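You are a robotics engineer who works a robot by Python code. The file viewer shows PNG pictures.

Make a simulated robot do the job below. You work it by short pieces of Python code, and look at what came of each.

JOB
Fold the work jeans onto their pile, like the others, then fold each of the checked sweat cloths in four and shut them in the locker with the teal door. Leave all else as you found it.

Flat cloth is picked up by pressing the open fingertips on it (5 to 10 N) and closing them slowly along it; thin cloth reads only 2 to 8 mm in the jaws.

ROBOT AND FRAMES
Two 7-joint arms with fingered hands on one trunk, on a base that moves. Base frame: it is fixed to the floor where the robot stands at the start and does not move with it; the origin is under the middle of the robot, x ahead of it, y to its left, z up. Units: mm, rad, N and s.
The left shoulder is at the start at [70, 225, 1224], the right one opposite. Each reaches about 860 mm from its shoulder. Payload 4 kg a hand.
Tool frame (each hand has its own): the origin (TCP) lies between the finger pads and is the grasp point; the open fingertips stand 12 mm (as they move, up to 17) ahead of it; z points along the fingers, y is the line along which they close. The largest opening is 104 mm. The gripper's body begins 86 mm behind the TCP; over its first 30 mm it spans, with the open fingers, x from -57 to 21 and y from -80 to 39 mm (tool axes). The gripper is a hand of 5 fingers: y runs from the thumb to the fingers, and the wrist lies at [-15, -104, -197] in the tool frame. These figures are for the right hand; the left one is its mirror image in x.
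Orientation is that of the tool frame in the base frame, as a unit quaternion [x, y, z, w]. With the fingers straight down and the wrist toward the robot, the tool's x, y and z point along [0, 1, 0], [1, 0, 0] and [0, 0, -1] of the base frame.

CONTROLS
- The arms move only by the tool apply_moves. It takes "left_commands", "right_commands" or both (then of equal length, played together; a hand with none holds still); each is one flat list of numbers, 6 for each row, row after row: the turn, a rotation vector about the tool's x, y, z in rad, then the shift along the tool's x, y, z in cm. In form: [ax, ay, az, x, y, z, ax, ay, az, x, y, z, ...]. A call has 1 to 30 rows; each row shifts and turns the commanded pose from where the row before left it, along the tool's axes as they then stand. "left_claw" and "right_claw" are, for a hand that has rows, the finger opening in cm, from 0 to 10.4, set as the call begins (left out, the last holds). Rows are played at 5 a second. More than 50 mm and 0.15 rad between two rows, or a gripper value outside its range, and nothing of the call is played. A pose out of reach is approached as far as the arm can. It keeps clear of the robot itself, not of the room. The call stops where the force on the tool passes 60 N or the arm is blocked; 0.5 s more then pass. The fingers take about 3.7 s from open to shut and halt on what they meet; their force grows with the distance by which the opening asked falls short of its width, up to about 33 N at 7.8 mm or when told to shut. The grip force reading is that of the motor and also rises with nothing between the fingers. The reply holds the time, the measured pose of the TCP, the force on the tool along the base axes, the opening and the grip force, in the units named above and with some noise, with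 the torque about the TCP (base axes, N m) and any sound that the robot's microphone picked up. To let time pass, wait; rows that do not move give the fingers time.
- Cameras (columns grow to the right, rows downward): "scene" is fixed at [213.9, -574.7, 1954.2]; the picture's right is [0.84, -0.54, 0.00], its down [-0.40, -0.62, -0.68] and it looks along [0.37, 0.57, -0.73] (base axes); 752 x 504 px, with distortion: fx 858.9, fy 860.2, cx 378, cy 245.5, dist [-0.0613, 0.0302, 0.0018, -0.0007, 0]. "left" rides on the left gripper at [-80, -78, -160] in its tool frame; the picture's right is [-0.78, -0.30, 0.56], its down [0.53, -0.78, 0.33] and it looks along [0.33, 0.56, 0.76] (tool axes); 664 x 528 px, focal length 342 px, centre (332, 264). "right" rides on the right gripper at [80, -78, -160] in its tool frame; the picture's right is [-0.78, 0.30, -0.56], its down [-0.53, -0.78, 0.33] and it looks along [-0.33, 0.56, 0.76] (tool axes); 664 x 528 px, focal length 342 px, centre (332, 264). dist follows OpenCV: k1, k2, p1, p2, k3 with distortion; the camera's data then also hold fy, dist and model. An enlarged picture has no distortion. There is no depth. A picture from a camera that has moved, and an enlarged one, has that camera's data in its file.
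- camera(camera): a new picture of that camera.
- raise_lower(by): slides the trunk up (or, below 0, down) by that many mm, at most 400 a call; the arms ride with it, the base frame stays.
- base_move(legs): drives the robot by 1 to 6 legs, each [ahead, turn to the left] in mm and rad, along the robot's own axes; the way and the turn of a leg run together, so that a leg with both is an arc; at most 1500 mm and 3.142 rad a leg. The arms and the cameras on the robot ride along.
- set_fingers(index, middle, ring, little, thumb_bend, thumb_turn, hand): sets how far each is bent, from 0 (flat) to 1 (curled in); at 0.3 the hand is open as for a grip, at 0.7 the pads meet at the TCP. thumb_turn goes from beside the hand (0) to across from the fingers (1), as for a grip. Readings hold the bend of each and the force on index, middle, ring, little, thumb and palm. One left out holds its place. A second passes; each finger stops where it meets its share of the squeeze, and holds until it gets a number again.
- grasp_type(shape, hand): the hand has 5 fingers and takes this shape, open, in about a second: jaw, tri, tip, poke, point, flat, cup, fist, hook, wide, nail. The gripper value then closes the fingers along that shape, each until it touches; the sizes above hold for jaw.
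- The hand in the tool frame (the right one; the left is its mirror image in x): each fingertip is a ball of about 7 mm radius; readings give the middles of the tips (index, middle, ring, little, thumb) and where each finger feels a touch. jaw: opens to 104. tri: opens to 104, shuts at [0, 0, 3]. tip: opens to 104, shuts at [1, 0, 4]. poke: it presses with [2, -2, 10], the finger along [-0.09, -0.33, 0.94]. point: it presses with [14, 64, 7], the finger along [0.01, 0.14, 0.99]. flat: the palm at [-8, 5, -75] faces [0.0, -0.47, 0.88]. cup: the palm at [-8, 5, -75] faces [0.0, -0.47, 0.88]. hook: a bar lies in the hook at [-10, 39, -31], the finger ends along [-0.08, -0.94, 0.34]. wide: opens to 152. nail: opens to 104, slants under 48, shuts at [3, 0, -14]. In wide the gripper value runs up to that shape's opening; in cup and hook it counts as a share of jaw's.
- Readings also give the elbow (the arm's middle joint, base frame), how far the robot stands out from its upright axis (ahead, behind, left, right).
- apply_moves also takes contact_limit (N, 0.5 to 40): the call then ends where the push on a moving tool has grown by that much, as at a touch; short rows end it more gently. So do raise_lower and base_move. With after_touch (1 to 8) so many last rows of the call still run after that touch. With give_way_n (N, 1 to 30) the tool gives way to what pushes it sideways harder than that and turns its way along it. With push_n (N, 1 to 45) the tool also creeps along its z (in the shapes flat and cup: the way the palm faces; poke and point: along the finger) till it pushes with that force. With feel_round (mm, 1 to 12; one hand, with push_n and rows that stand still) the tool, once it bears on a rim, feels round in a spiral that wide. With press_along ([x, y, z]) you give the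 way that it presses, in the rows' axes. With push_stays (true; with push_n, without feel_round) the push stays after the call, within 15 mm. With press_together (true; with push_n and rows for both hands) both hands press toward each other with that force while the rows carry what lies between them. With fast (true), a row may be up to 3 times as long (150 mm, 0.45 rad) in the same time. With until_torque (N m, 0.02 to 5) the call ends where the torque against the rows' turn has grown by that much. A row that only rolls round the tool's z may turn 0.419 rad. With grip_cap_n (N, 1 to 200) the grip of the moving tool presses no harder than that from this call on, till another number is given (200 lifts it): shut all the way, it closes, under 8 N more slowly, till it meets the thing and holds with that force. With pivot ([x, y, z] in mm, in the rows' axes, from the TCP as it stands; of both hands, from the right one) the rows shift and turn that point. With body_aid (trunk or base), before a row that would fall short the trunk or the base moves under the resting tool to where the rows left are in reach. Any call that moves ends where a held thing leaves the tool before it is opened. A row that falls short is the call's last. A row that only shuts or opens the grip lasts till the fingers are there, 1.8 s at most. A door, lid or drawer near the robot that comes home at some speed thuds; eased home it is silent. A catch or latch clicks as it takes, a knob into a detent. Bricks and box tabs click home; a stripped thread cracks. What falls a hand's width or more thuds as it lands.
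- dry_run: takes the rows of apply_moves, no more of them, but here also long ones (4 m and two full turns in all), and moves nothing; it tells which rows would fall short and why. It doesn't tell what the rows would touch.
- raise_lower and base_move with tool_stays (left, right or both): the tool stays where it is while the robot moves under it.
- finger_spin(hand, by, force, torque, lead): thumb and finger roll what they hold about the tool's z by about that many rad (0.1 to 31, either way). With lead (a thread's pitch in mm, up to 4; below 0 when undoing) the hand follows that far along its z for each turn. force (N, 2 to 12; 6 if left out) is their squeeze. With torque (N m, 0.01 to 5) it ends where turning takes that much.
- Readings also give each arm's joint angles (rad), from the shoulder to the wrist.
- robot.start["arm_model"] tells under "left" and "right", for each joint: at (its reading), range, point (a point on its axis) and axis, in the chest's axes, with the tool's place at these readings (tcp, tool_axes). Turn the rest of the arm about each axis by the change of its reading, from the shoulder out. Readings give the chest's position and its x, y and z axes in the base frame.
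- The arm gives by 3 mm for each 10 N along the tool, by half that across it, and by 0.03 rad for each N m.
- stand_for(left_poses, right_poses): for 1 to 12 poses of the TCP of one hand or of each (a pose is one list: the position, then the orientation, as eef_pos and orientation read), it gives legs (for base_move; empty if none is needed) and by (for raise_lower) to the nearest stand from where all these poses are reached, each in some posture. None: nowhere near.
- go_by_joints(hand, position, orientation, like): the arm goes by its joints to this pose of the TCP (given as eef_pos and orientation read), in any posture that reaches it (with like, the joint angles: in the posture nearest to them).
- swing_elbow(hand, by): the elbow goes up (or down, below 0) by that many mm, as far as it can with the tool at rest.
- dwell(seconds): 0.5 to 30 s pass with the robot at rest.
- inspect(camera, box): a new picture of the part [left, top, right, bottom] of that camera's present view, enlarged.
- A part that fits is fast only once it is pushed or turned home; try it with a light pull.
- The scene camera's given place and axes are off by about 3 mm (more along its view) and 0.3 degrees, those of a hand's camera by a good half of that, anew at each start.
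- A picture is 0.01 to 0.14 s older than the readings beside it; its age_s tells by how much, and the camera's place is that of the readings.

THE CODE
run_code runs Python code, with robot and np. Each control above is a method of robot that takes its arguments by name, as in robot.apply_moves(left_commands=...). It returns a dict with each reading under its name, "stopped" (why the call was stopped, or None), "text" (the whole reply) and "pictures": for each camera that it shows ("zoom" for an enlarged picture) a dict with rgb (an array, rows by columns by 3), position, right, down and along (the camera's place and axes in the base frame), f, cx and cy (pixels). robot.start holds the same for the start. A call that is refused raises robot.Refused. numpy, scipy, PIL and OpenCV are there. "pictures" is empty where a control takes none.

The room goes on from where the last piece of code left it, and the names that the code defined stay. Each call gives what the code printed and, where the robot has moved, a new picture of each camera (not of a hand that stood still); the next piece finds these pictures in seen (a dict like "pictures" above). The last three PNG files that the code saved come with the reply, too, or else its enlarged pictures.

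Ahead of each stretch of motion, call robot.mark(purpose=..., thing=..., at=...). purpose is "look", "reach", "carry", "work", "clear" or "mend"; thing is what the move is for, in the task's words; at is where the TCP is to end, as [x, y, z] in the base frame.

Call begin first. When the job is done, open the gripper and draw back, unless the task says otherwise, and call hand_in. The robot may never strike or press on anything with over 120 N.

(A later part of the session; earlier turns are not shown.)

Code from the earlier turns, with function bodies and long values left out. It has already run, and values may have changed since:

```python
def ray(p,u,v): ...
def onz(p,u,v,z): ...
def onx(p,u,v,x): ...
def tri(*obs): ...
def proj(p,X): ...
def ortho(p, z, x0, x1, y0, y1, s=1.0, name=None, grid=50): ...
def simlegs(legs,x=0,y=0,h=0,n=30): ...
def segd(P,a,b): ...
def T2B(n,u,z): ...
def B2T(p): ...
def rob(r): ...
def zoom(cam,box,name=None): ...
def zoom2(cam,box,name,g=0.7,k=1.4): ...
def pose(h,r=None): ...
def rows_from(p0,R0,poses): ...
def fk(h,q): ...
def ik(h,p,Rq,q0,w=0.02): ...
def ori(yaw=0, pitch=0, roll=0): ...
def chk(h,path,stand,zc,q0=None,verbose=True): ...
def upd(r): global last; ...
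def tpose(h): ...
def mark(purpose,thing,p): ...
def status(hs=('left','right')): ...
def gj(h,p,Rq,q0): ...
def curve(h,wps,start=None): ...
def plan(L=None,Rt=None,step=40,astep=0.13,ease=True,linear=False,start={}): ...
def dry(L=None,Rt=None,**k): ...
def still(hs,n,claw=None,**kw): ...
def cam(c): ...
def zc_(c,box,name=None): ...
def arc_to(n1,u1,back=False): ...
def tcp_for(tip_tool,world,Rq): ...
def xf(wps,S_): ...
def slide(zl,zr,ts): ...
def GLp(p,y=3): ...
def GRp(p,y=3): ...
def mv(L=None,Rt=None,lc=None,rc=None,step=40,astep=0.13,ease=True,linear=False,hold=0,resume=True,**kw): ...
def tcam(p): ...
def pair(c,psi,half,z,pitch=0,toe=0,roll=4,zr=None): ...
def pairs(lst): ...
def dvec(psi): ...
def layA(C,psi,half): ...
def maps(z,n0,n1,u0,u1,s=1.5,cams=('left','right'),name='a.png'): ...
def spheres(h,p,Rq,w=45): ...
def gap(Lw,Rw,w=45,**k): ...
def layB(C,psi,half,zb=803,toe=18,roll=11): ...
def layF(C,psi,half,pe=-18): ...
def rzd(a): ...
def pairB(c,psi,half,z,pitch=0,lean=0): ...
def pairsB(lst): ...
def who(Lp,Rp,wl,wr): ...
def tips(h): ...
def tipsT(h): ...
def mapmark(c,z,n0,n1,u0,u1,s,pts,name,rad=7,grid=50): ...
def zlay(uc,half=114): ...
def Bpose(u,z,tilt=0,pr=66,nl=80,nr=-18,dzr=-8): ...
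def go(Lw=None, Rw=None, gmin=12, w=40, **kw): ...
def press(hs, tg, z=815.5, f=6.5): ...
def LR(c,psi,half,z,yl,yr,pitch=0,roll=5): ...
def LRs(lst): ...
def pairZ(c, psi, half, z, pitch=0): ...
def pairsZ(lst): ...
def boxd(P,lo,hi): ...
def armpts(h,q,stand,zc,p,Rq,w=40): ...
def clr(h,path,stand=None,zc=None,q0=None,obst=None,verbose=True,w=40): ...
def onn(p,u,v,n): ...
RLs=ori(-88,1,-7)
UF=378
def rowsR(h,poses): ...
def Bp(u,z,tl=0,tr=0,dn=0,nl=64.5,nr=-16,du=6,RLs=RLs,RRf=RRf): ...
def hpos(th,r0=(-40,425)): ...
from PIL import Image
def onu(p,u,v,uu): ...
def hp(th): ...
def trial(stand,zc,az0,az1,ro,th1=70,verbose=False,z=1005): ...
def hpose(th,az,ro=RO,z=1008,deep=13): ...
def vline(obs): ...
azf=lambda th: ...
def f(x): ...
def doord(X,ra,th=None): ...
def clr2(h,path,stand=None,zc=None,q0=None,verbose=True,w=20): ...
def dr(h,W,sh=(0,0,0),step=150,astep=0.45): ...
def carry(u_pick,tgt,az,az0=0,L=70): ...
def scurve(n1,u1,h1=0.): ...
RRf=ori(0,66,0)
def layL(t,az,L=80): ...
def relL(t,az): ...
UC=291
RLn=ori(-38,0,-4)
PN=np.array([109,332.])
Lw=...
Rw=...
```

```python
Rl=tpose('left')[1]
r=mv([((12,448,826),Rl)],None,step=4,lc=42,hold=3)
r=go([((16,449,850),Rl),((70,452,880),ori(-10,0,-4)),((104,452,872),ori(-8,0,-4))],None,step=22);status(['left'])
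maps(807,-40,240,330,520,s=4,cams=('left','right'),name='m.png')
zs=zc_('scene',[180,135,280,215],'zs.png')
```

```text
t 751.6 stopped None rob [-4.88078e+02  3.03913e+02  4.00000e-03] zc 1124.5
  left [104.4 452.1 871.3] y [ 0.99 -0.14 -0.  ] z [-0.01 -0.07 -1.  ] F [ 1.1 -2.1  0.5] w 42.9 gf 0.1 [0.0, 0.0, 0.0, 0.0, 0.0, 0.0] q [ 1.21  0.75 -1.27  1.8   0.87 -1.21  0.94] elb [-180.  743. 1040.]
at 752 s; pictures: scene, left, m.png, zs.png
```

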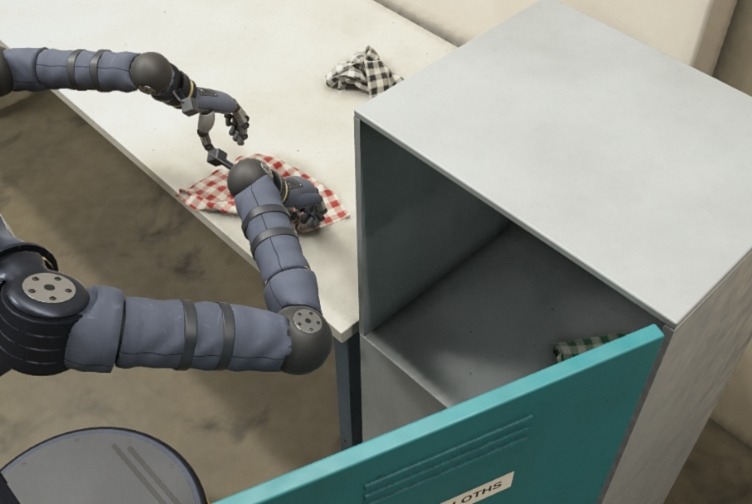

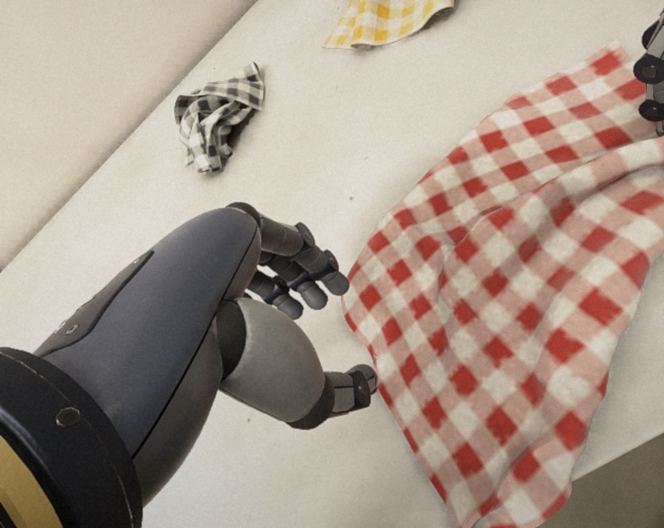

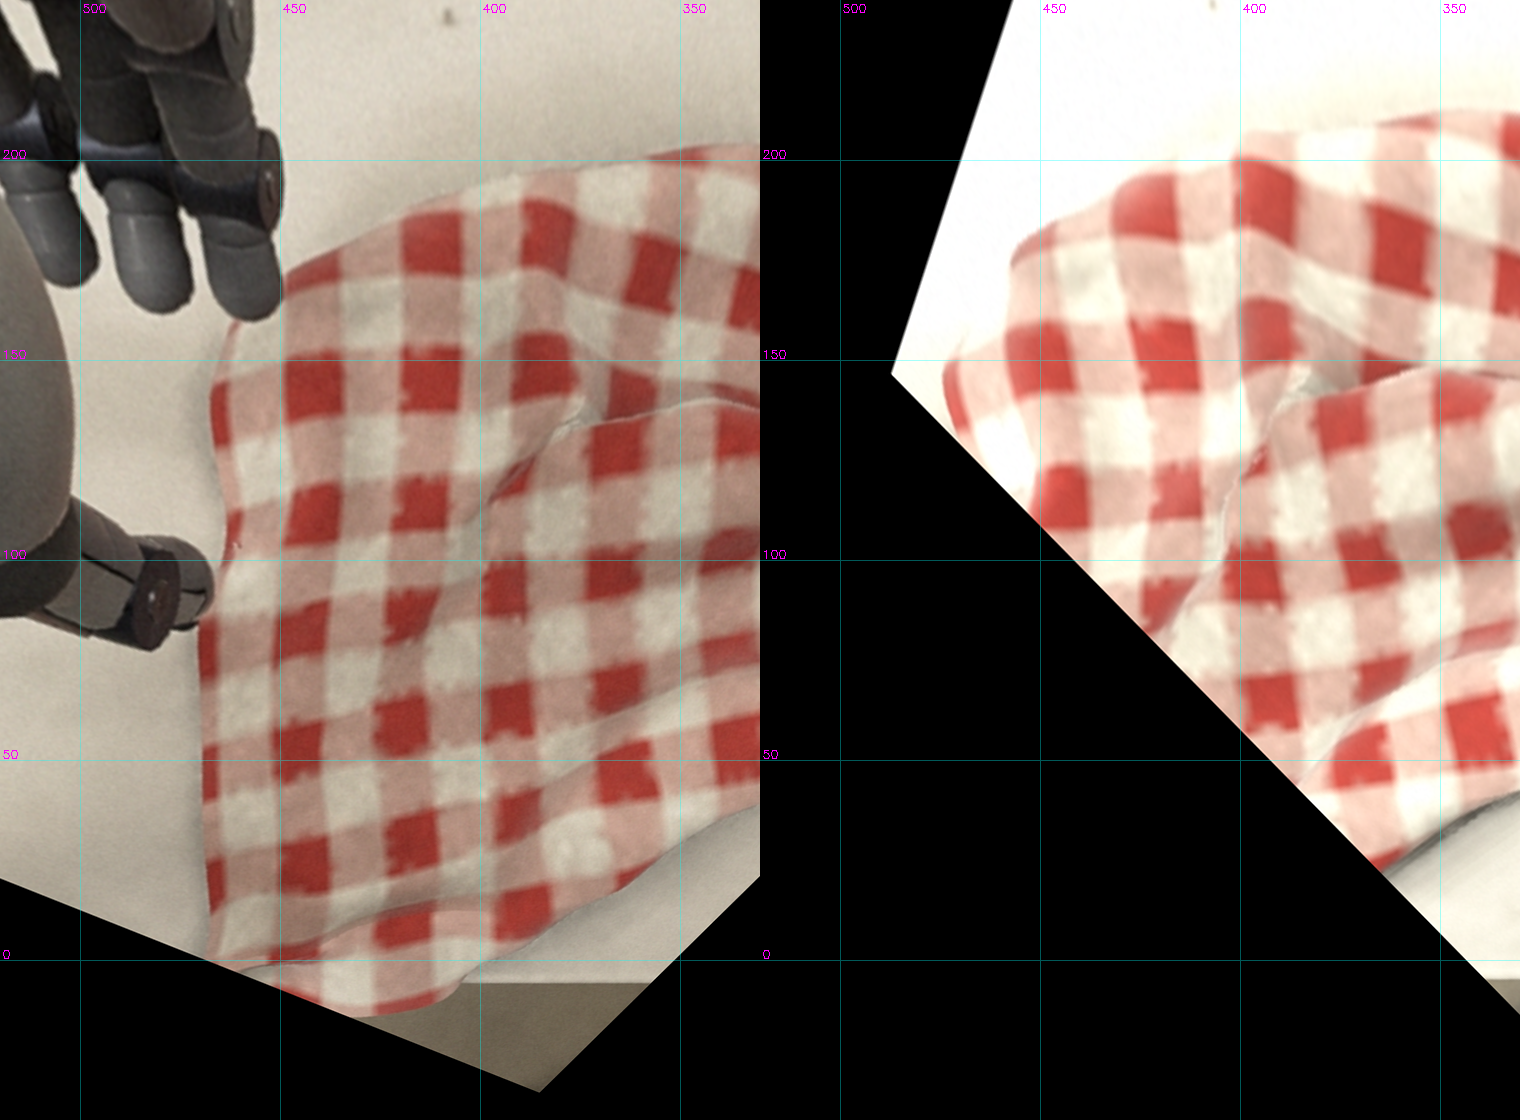

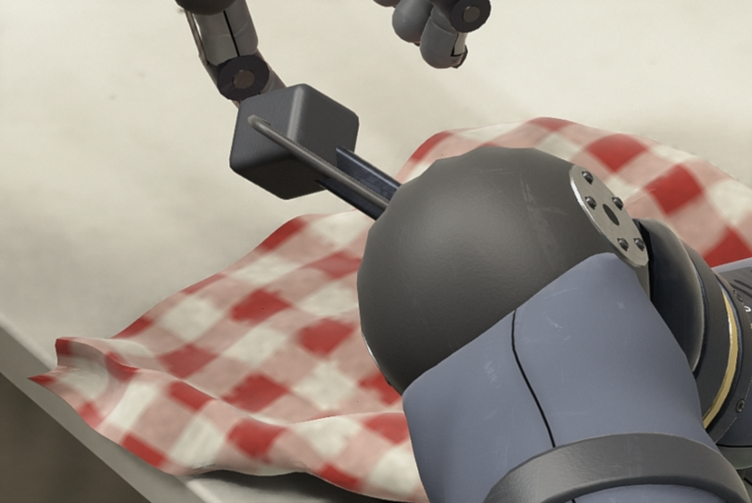

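```python
RLn=ori(-7,0,-4);PN=np.array([99,447.])
mark('work','red checked sweat cloth',(*PN,815))
r=go([((*PN,838),RLn)],None,step=18,w=42)
r=press(['left'],{'left':(PN,RLn)},z=814,f=6.5)
r=still(['left'],9,claw=0,push_n=6.5);status(['left'])
Lw=[((97,450,860),RLn),((70,432,940),ori(-8,-4,-4)),((20,UC+6+110,972),ori(-8,-8,-4))]
Rw=[((85,232,866),ori(7,0,4)),((60,213,940),ori(7,-4,4)),((10,UC+6-110,972),ori(7,-8,4))]
r=go(Lw,Rw,step=24,w=10);status()
```

```text
t 758.5 stopped None rob [-4.87980e+02  3.03894e+02  4.00000e-03] zc 1123.9
  left [ 99.4 446.  812.8] y [ 0.99 -0.12 -0.  ] z [-0.01 -0.07 -1.  ] F [ 1.  -1.7  5.5] w 0.0 gf 33.1 [0.0, 0.0, 0.1, 0.1, 0.0, 0.0] q [ 1.12  0.73 -1.32  1.77  0.75 -1.13  1.  ] elb [-185.  738. 1015.]
t 761.1 stopped None rob [-4.87980e+02  3.03894e+02  4.00000e-03] zc 1123.3
  left [ 20.3 407.  967.9] y [ 0.98 -0.13 -0.14] z [-0.15 -0.04 -0.99] F [-0.2 -2.1  1.1] w 0.0 gf 33.3 [0.0, 0.0, 0.1, 0.0, 0.0, 0.0] q [ 1.4   0.67 -1.19  2.    1.12 -1.6   1.11] elb [-153.  723. 1085.]
  right [ 10.9 187.4 972.2] y [ 0.98  0.12 -0.14] z [-0.15  0.05 -0.99] F [-0.4  1.7 -0.3] w 12.0 gf 33.6 [0.1, 0.0, 0.0, 0.0, 0.0, 0.0] q [ 1.35  0.73 -1.12  2.05  1.13 -1.64  1.1 ] elb [-161. -126. 1076.]
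at 761 s; pictures: scene, right, left
```

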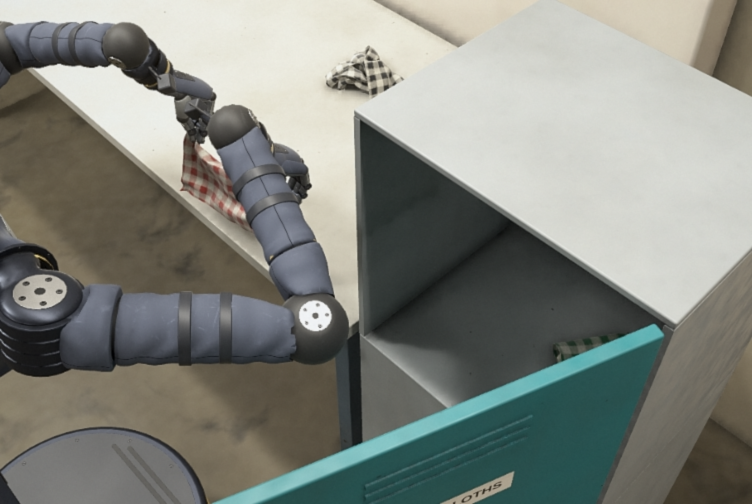

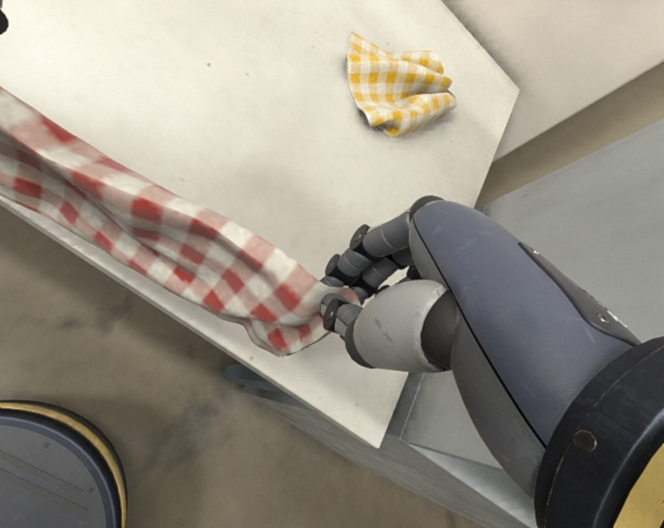

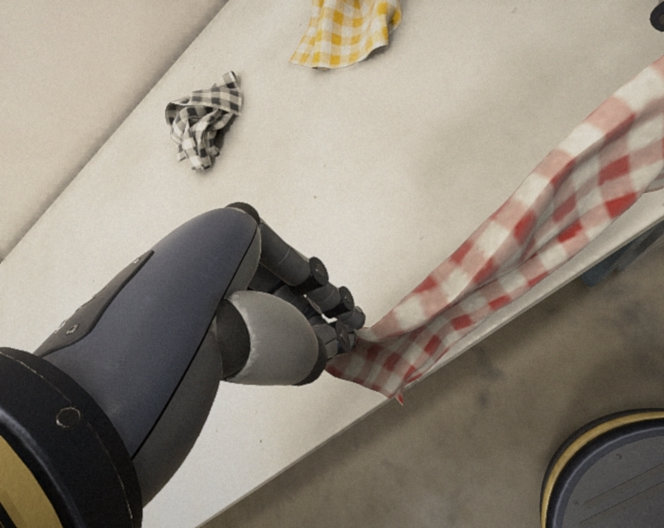

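```python
U0=UC+6
def Elay(HF,U0,dr_=0,seq=None):
    seq=seq or [(-55,960,-10),(-68,913,-12),(-20,892,-12),(36,866,-14),(68,828,-16)]
    return [((n,U0+HF,z),ori(-7,p,-4)) for n,z,p in seq],[((n+dr_,U0-HF,z),ori(7,p,4)) for n,z,p in seq]
Lw,Rw=Elay(114,U0,-9)
r=go(Lw[:1],Rw[:1],step=20,w=10);status()
```

```text
t 764.3 stopped None rob [-4.87980e+02  3.03894e+02  4.00000e-03] zc 1123.3
  left [-55.5 410.8 960.6] y [ 0.98 -0.12 -0.17] z [-0.18 -0.05 -0.98] F [ 1.  -1.7  2.6] w 0.0 gf 32.9 [0.1, 0.0, 0.1, 0.0, 0.1, 0.1] q [ 1.38  0.75 -1.18  2.25  1.18 -1.68  1.29] elb [-167.  743. 1083.]
  right [-63.8 183.2 960.1] y [ 0.98  0.12 -0.17] z [-0.18  0.05 -0.98] F [-0.2  3.7 -0.7] w 12.0 gf 32.8 [0.2, 0.0, 0.1, 0.0, 0.1, 0.0] q [ 1.31  0.8  -1.1   2.3   1.17 -1.71  1.27] elb [-178. -143. 1070.]
at 764 s; pictures: scene, right, left
```

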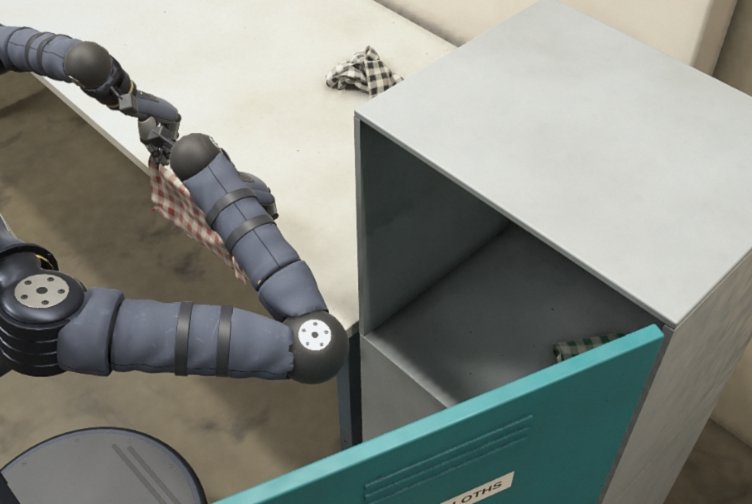

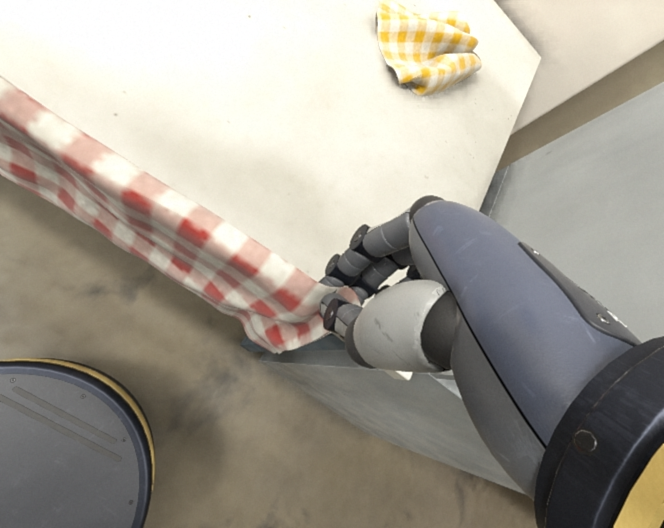

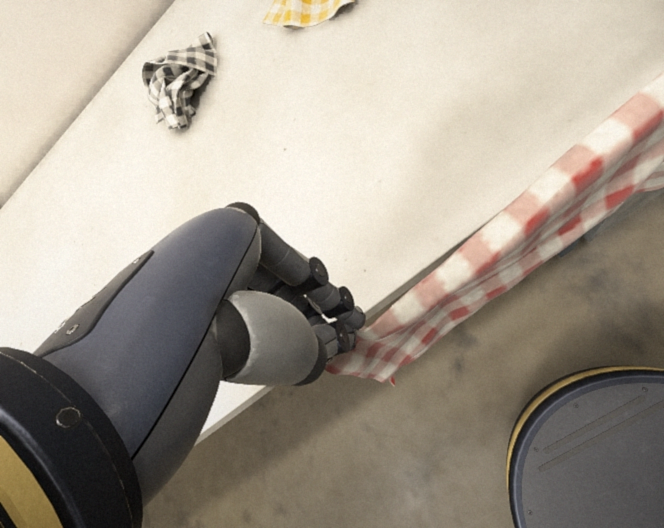

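```python
Lw,Rw=Elay(113,U0,-9)
mark('work','red checked sweat cloth',Lw[-1][0])
r=go(Lw[1:],Rw[1:],step=17,w=10);status()
maps(808,-90,130,130,470,s=2.7,cams=('left','right'),name='m.png')
zs=zc_('scene',[170,130,370,310],'zs.png')
```

```text
t 767.8 stopped None rob [-4.88078e+02  3.03913e+02  4.00000e-03] zc 1124.7
  left [ 68.6 410.1 826.8] y [ 0.95 -0.12 -0.28] z [-0.28 -0.03 -0.96] F [-1.4 -2.   1.8] w 0.0 gf 33.0 [0.0, 0.0, 0.0, 0.0, 0.0, 0.0] q [ 1.21  0.59 -1.32  1.67  1.02 -1.37  0.95] elb [-150.  699. 1028.]
  right [ 58.3 183.9 827.1] y [ 0.95  0.12 -0.27] z [-0.28  0.04 -0.96] F [-1.3  0.8 -0.5] w 12.0 gf 33.1 [0.0, 0.0, 0.0, 0.0, 0.0, 0.1] q [ 1.14  0.65 -1.24  1.74  1.   -1.4   0.93] elb [-163. -104. 1017.]
at 768 s; pictures: scene, right, left, m.png, zs.png
```

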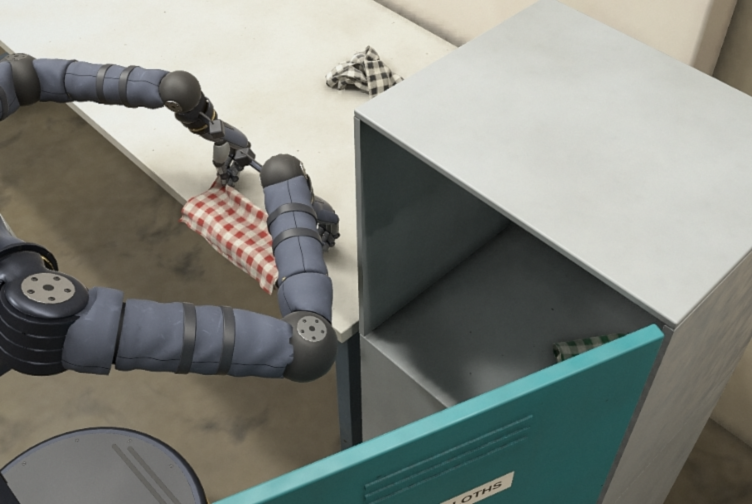

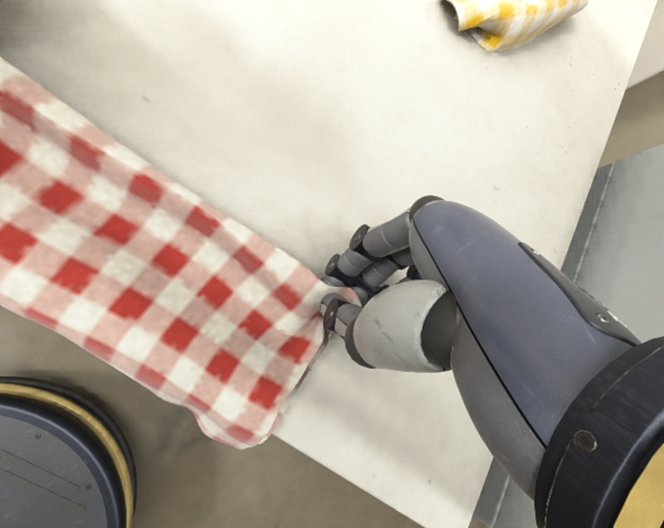

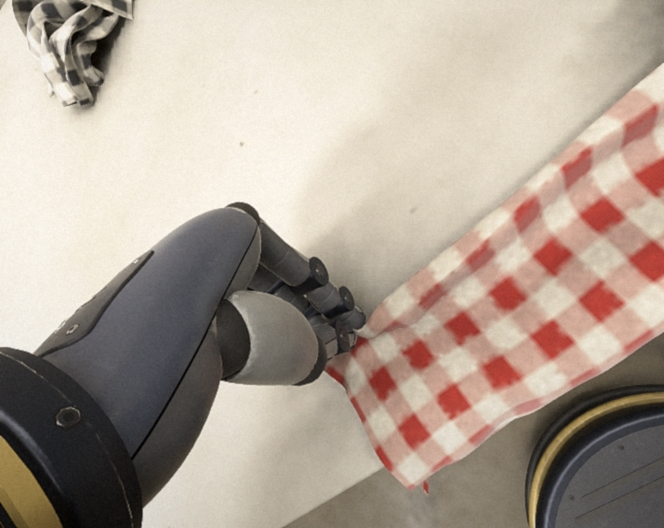

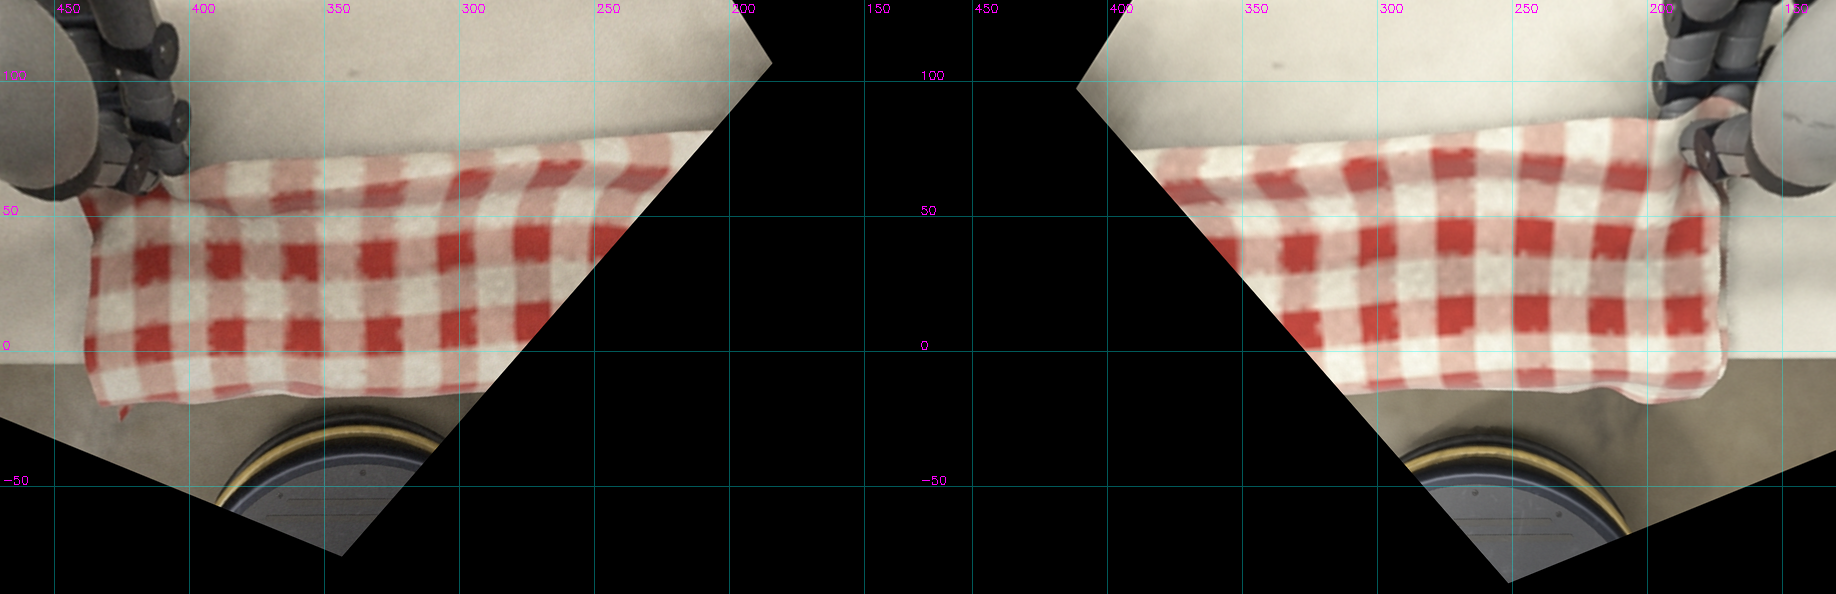

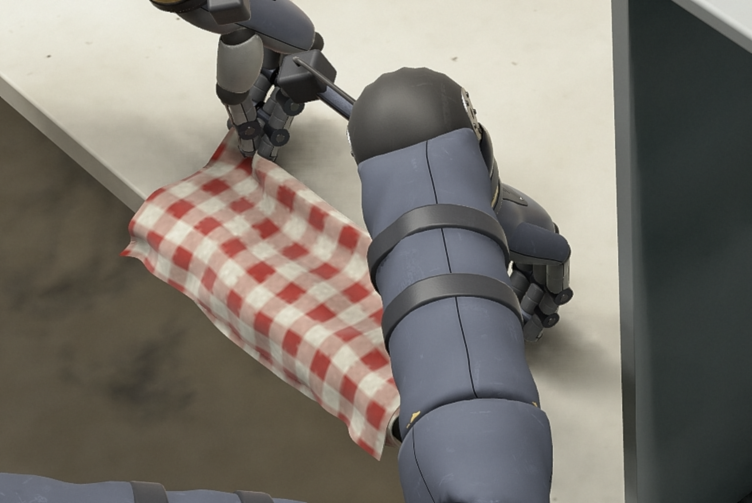

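```python
RLe=ori(-7,-16,-4);RRe=ori(7,-16,4)
r=mv([((76,U0+113,825),RLe)],[((66,U0-113,825),RRe)],step=5)
pl_=[((76+3*t,U0+113,825),RLe) for t in (0.2,0.4,0.6,0.8,1,1)]
pr_=[((66+13*t,U0-113,825),RRe) for t in (0.2,0.45,0.7,0.9,1,1)]
r=upd(robot.apply_moves(left_commands=rowsR('left',pl_),right_commands=rowsR('right',pr_),left_claw=2.4,right_claw=2.4))
r=go([((80,U0+115,865),ori(-12,-10,-4))],[((79,U0-115,865),ori(7,-10,4))],step=18,w=24);status()
maps(808,-90,130,130,470,s=2.7,cams=('left','right'),name='m.png')
zs=zc_('scene',[170,130,370,310],'zs.png')
```

```text
t 771.5 stopped None rob [-4.87980e+02  3.03894e+02  4.00000e-03] zc 1124.5
  left [ 79.1 412.2 865.3] y [ 0.96 -0.2  -0.17] z [-0.18 -0.03 -0.98] F [ 1.9 -1.1 -1.1] w 26.9 gf 0.1 [0.1, 0.0, 0.0, 0.0, 0.0, 0.0] q [ 1.24  0.63 -1.28  1.74  1.01 -1.34  0.88] elb [-154.  711. 1040.]
  right [ 79.1 182.  865.5] y [ 0.98  0.12 -0.18] z [-0.18  0.05 -0.98] F [-1.2  2.1 -1.1] w 25.4 gf 0.0 [0.1, 0.1, 0.1, 0.0, 0.0, 0.0] q [ 1.2   0.67 -1.23  1.76  0.97 -1.39  0.94] elb [-161. -108. 1033.]
at 772 s; pictures: scene, right, left, m.png, zs.png
```

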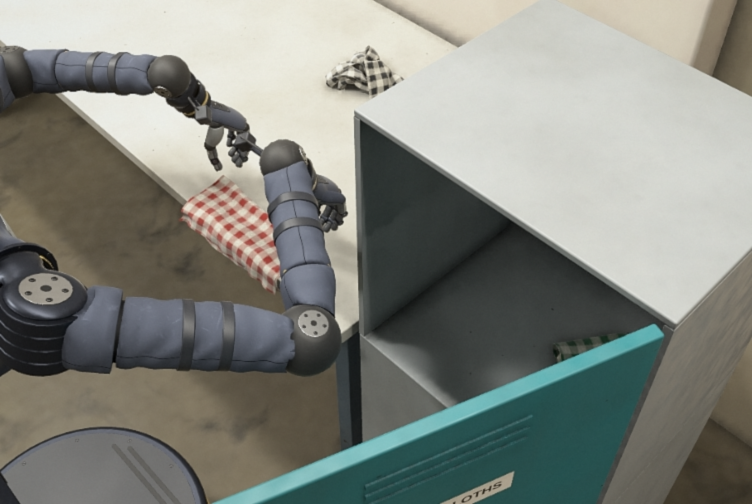

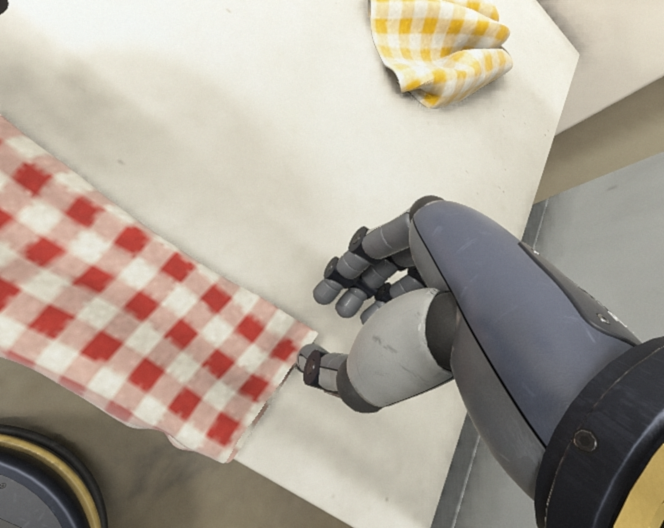

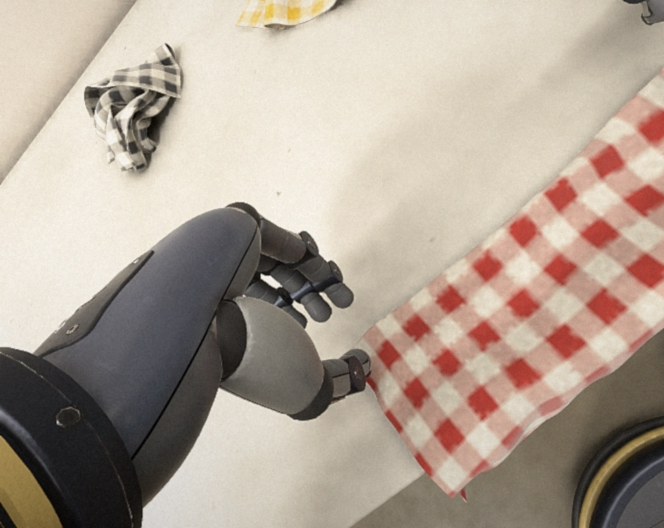

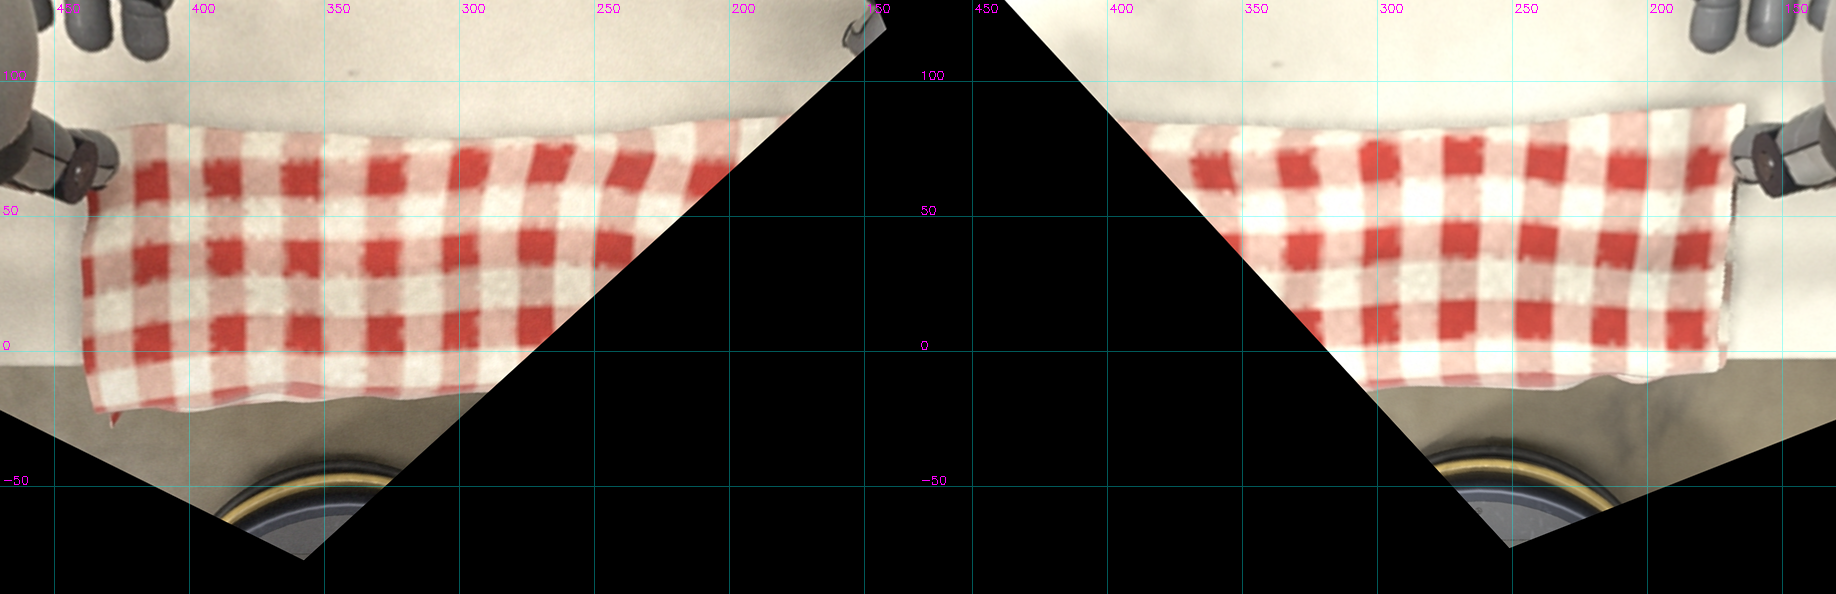

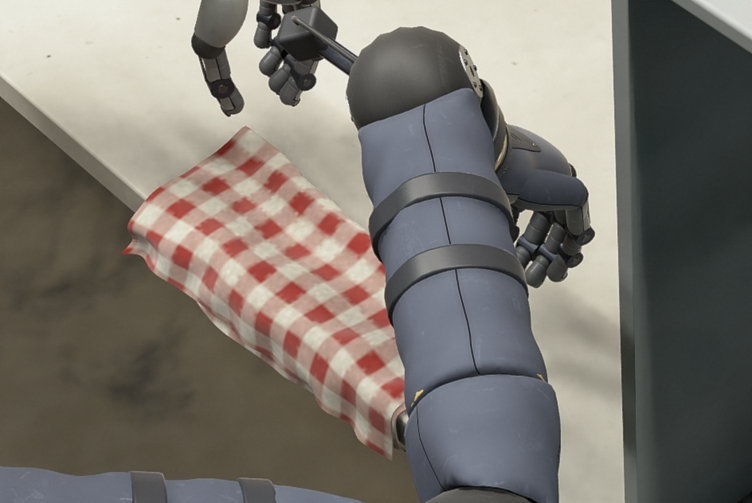

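```python
print(UF)
UM=307
Lw=[((76,375,868),ori(-40,-5,-5)),((68,325,858),ori(-74,0,-7)),((62,UM-1,836),RLs)]
Rw=[((10,200,878),ori(5,16,3)),((-66,255,832),ori(2,48,1)),((-72,UM+2,783),RRf)]
mark('reach','red checked sweat cloth',(62,UM-1,815))
r=go(Lw,Rw,lc=34,rc=68,step=30,w=50)
r=press(['left'],{'left':((62,UM-1),RLs)},z=815,f=6.5)
r=still(['left'],1,push_n=6.5,push_stays=True)
status()
zr=zc_('right',[130,150,400,420],'zr.png')
print(proj(zr,[[-8,UM,803],[-8,UM,778],[-25,UM,760],[-25,UM,750]]).round())
```

```text
378
t 777.0 stopped None rob [-4.88078e+02  3.03913e+02  4.00000e-03] zc 1123.9
  left [ 62.  306.4 813.2] y [ 0.03 -1.    0.02] z [-0.12 -0.02 -0.99] F [ 1.4 -0.8  5.4] w 35.1 gf 10.1 [0.0, 0.0, 0.1, 0.0, 0.1, 0.0] q [ 1.14  0.35 -1.21  1.25  1.67 -1.21 -0.78] elb [-129.  628.  998.]
  right [-73.3 308.6 782.9] y [ 0.4  -0.    0.91] z [ 0.91  0.   -0.4 ] F [ 1.7 -1.9 -1.9] w 66.4 gf 0.0 [0.0, 0.0, 0.0, 0.0, 0.0, 0.1] q [ 0.5   0.33 -1.76  1.79 -1.34 -1.73  1.73] elb [-267.   -7.  842.]
[[415. 273. 256.]
 [381. 331. 251.]
 [368. 384. 231.]
 [352. 410. 229.]]
at 777 s; pictures: scene, right, left, zr.png
```

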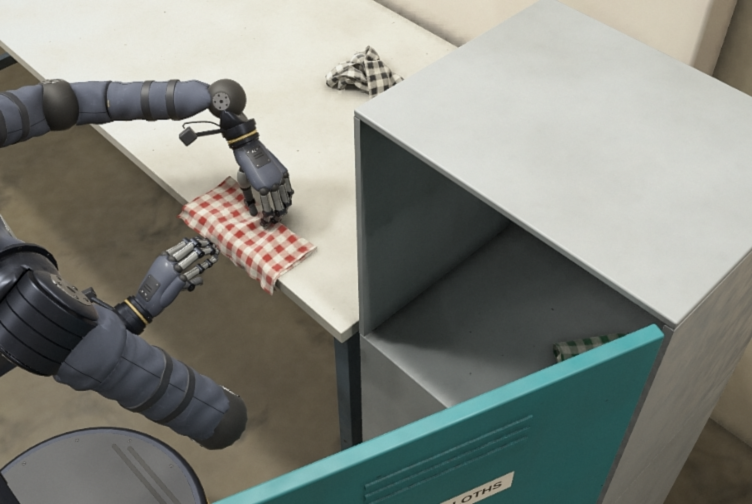

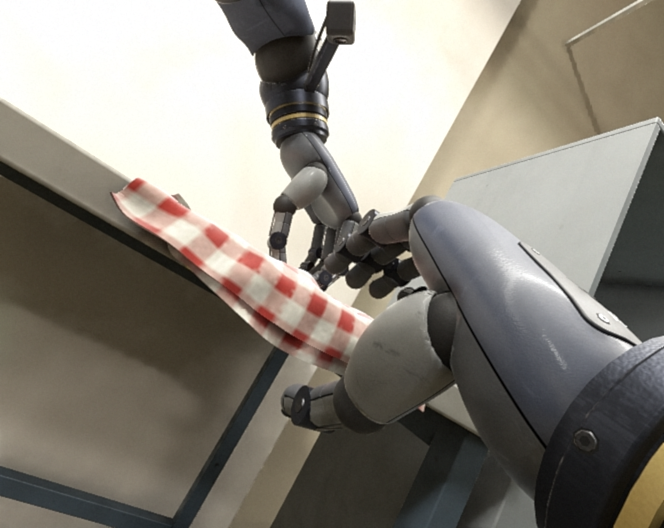

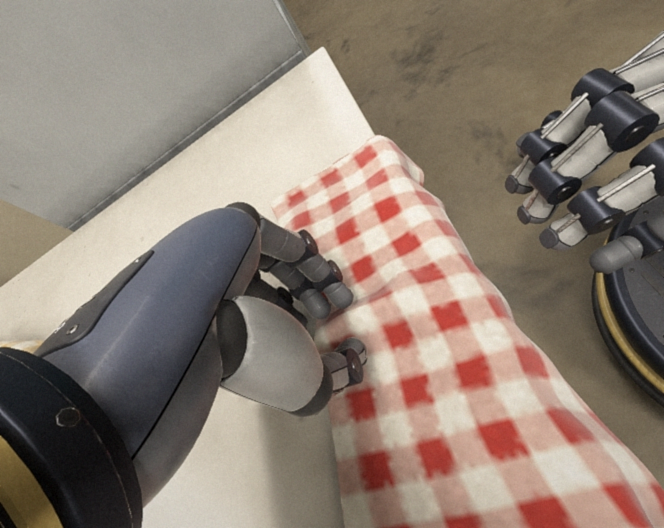

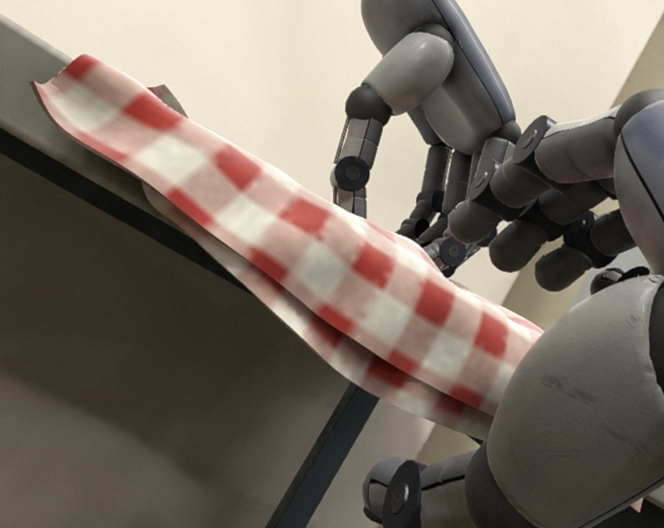

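```python
maps(805,-50,110,270,460,s=4.6,cams=('scene','left'),name='m.png')
zr=zc_('right',[100,165,300,365],'zr.png')
zs=zc_('scene',[172,170,262,270],'zs.png')
```

```text
at 778 s; pictures: m.png, zr.png, zs.png
```

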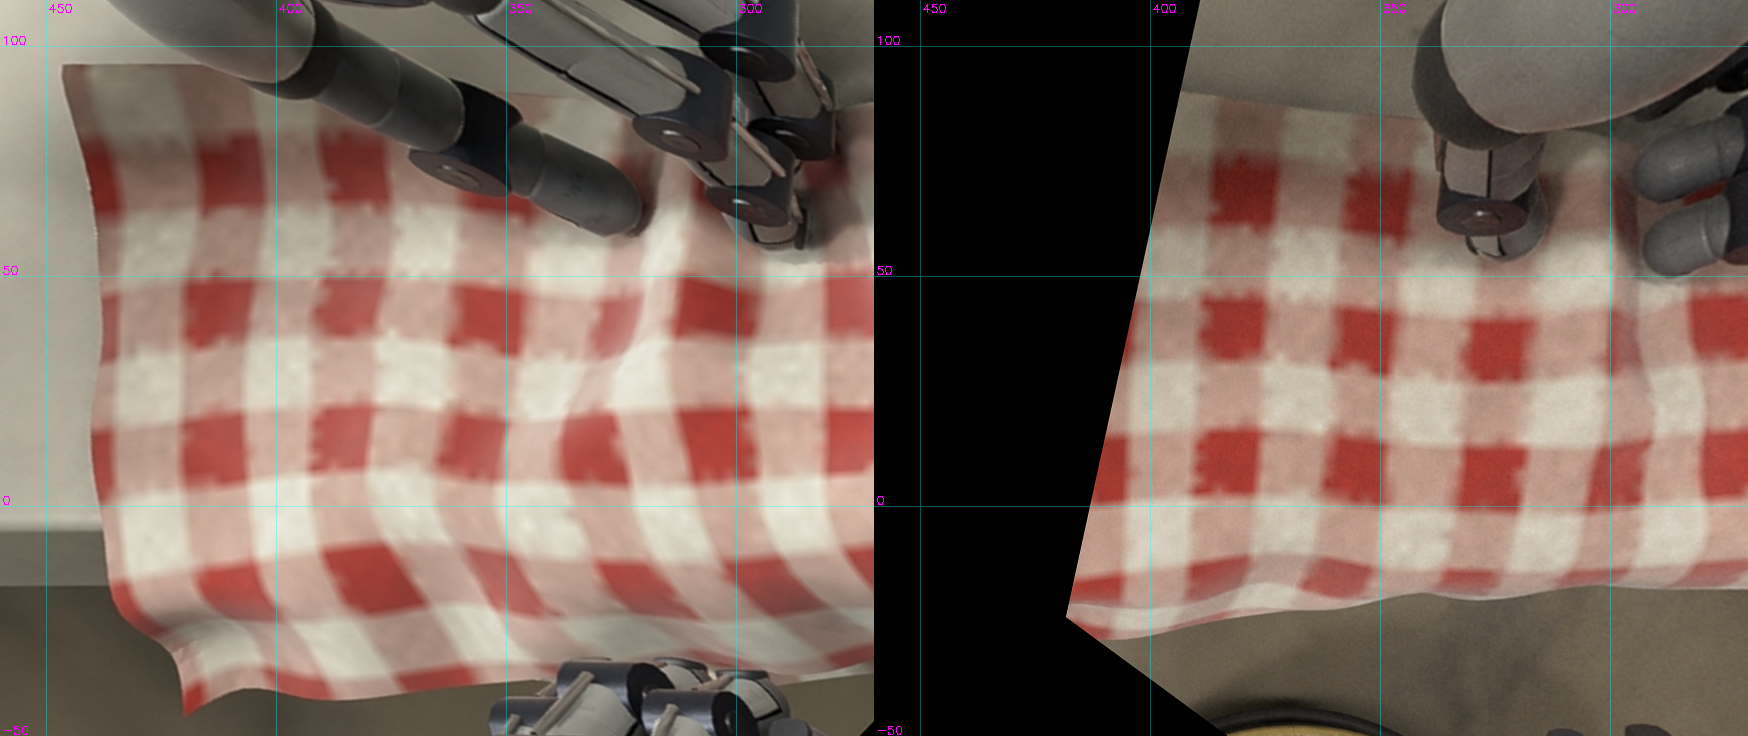

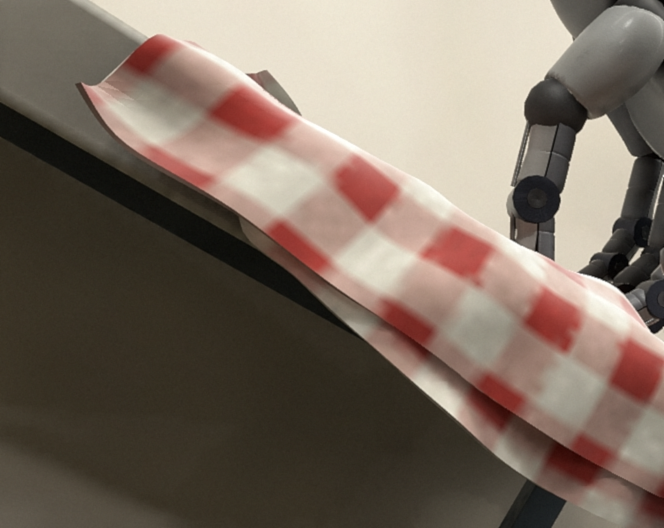

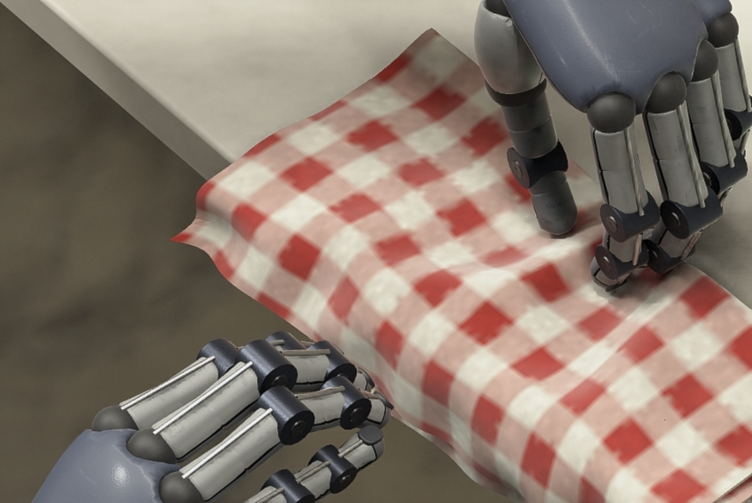

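```python
zr=zc_('right',[100,170,210,258],'zr.png')
im=np.array(Image.open('zr.png')).astype(float);im=(np.clip(im/160,0,1)**0.7*255).astype(np.uint8);Image.fromarray(im).save('zr2.png')
zs=zc_('scene',[172,190,222,240],'zs.png')
print(np.round(zr['position']))
```

```text
[-251.  388.  778.]
at 778 s; pictures: zr.png, zr2.png, zs.png
```

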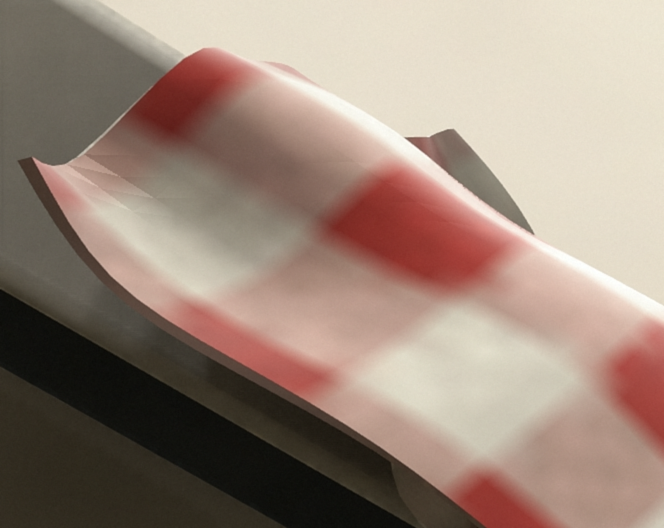

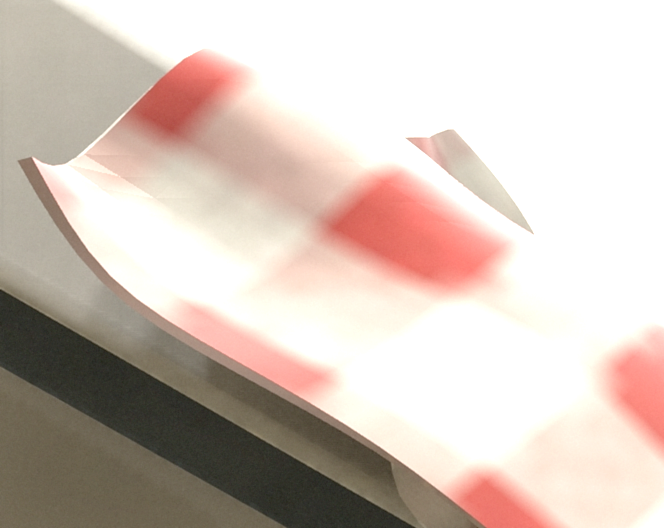

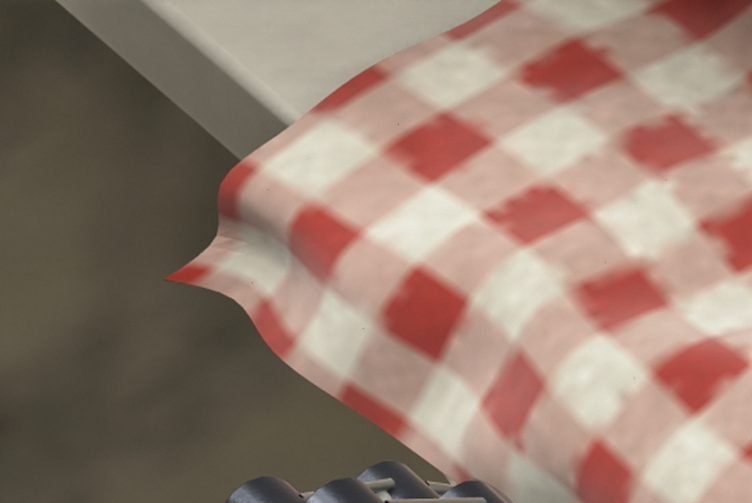

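```python
UF=305
mark('reach','red checked sweat cloth',(-16.5,UF,809.5))
r=go(None,[((-50,UF,782),RRf),((-15,UF,782),RRf),((15,UF,782),RRf)],rc=75,step=20,gmin=5,w=30)
status(['right']);print(tipsT('right').round())
zr=zc_('right',[60,170,400,470],'zr.png')
```

```text
t 779.4 stopped None rob [-4.88078e+02  3.03913e+02  4.00000e-03] zc 1124.2
  right [ 15.4 305.2 782.1] y [0.41 0.   0.91] z [ 0.91 -0.   -0.41] F [ 1.  -1.6 -1.1] w 72.7 gf 0.0 [0.0, 0.0, 0.0, 0.0, 0.0, 0.1] q [ 0.61  0.32 -1.67  1.65 -1.2  -1.57  1.83] elb [-234.   -4.  862.]
[[ 37. 311. 821.]
 [ 38. 295. 821.]
 [ 34. 277. 822.]
 [ 21. 263. 830.]
 [ -0. 305. 740.]]
at 779 s; pictures: scene, right, left, zr.png
```

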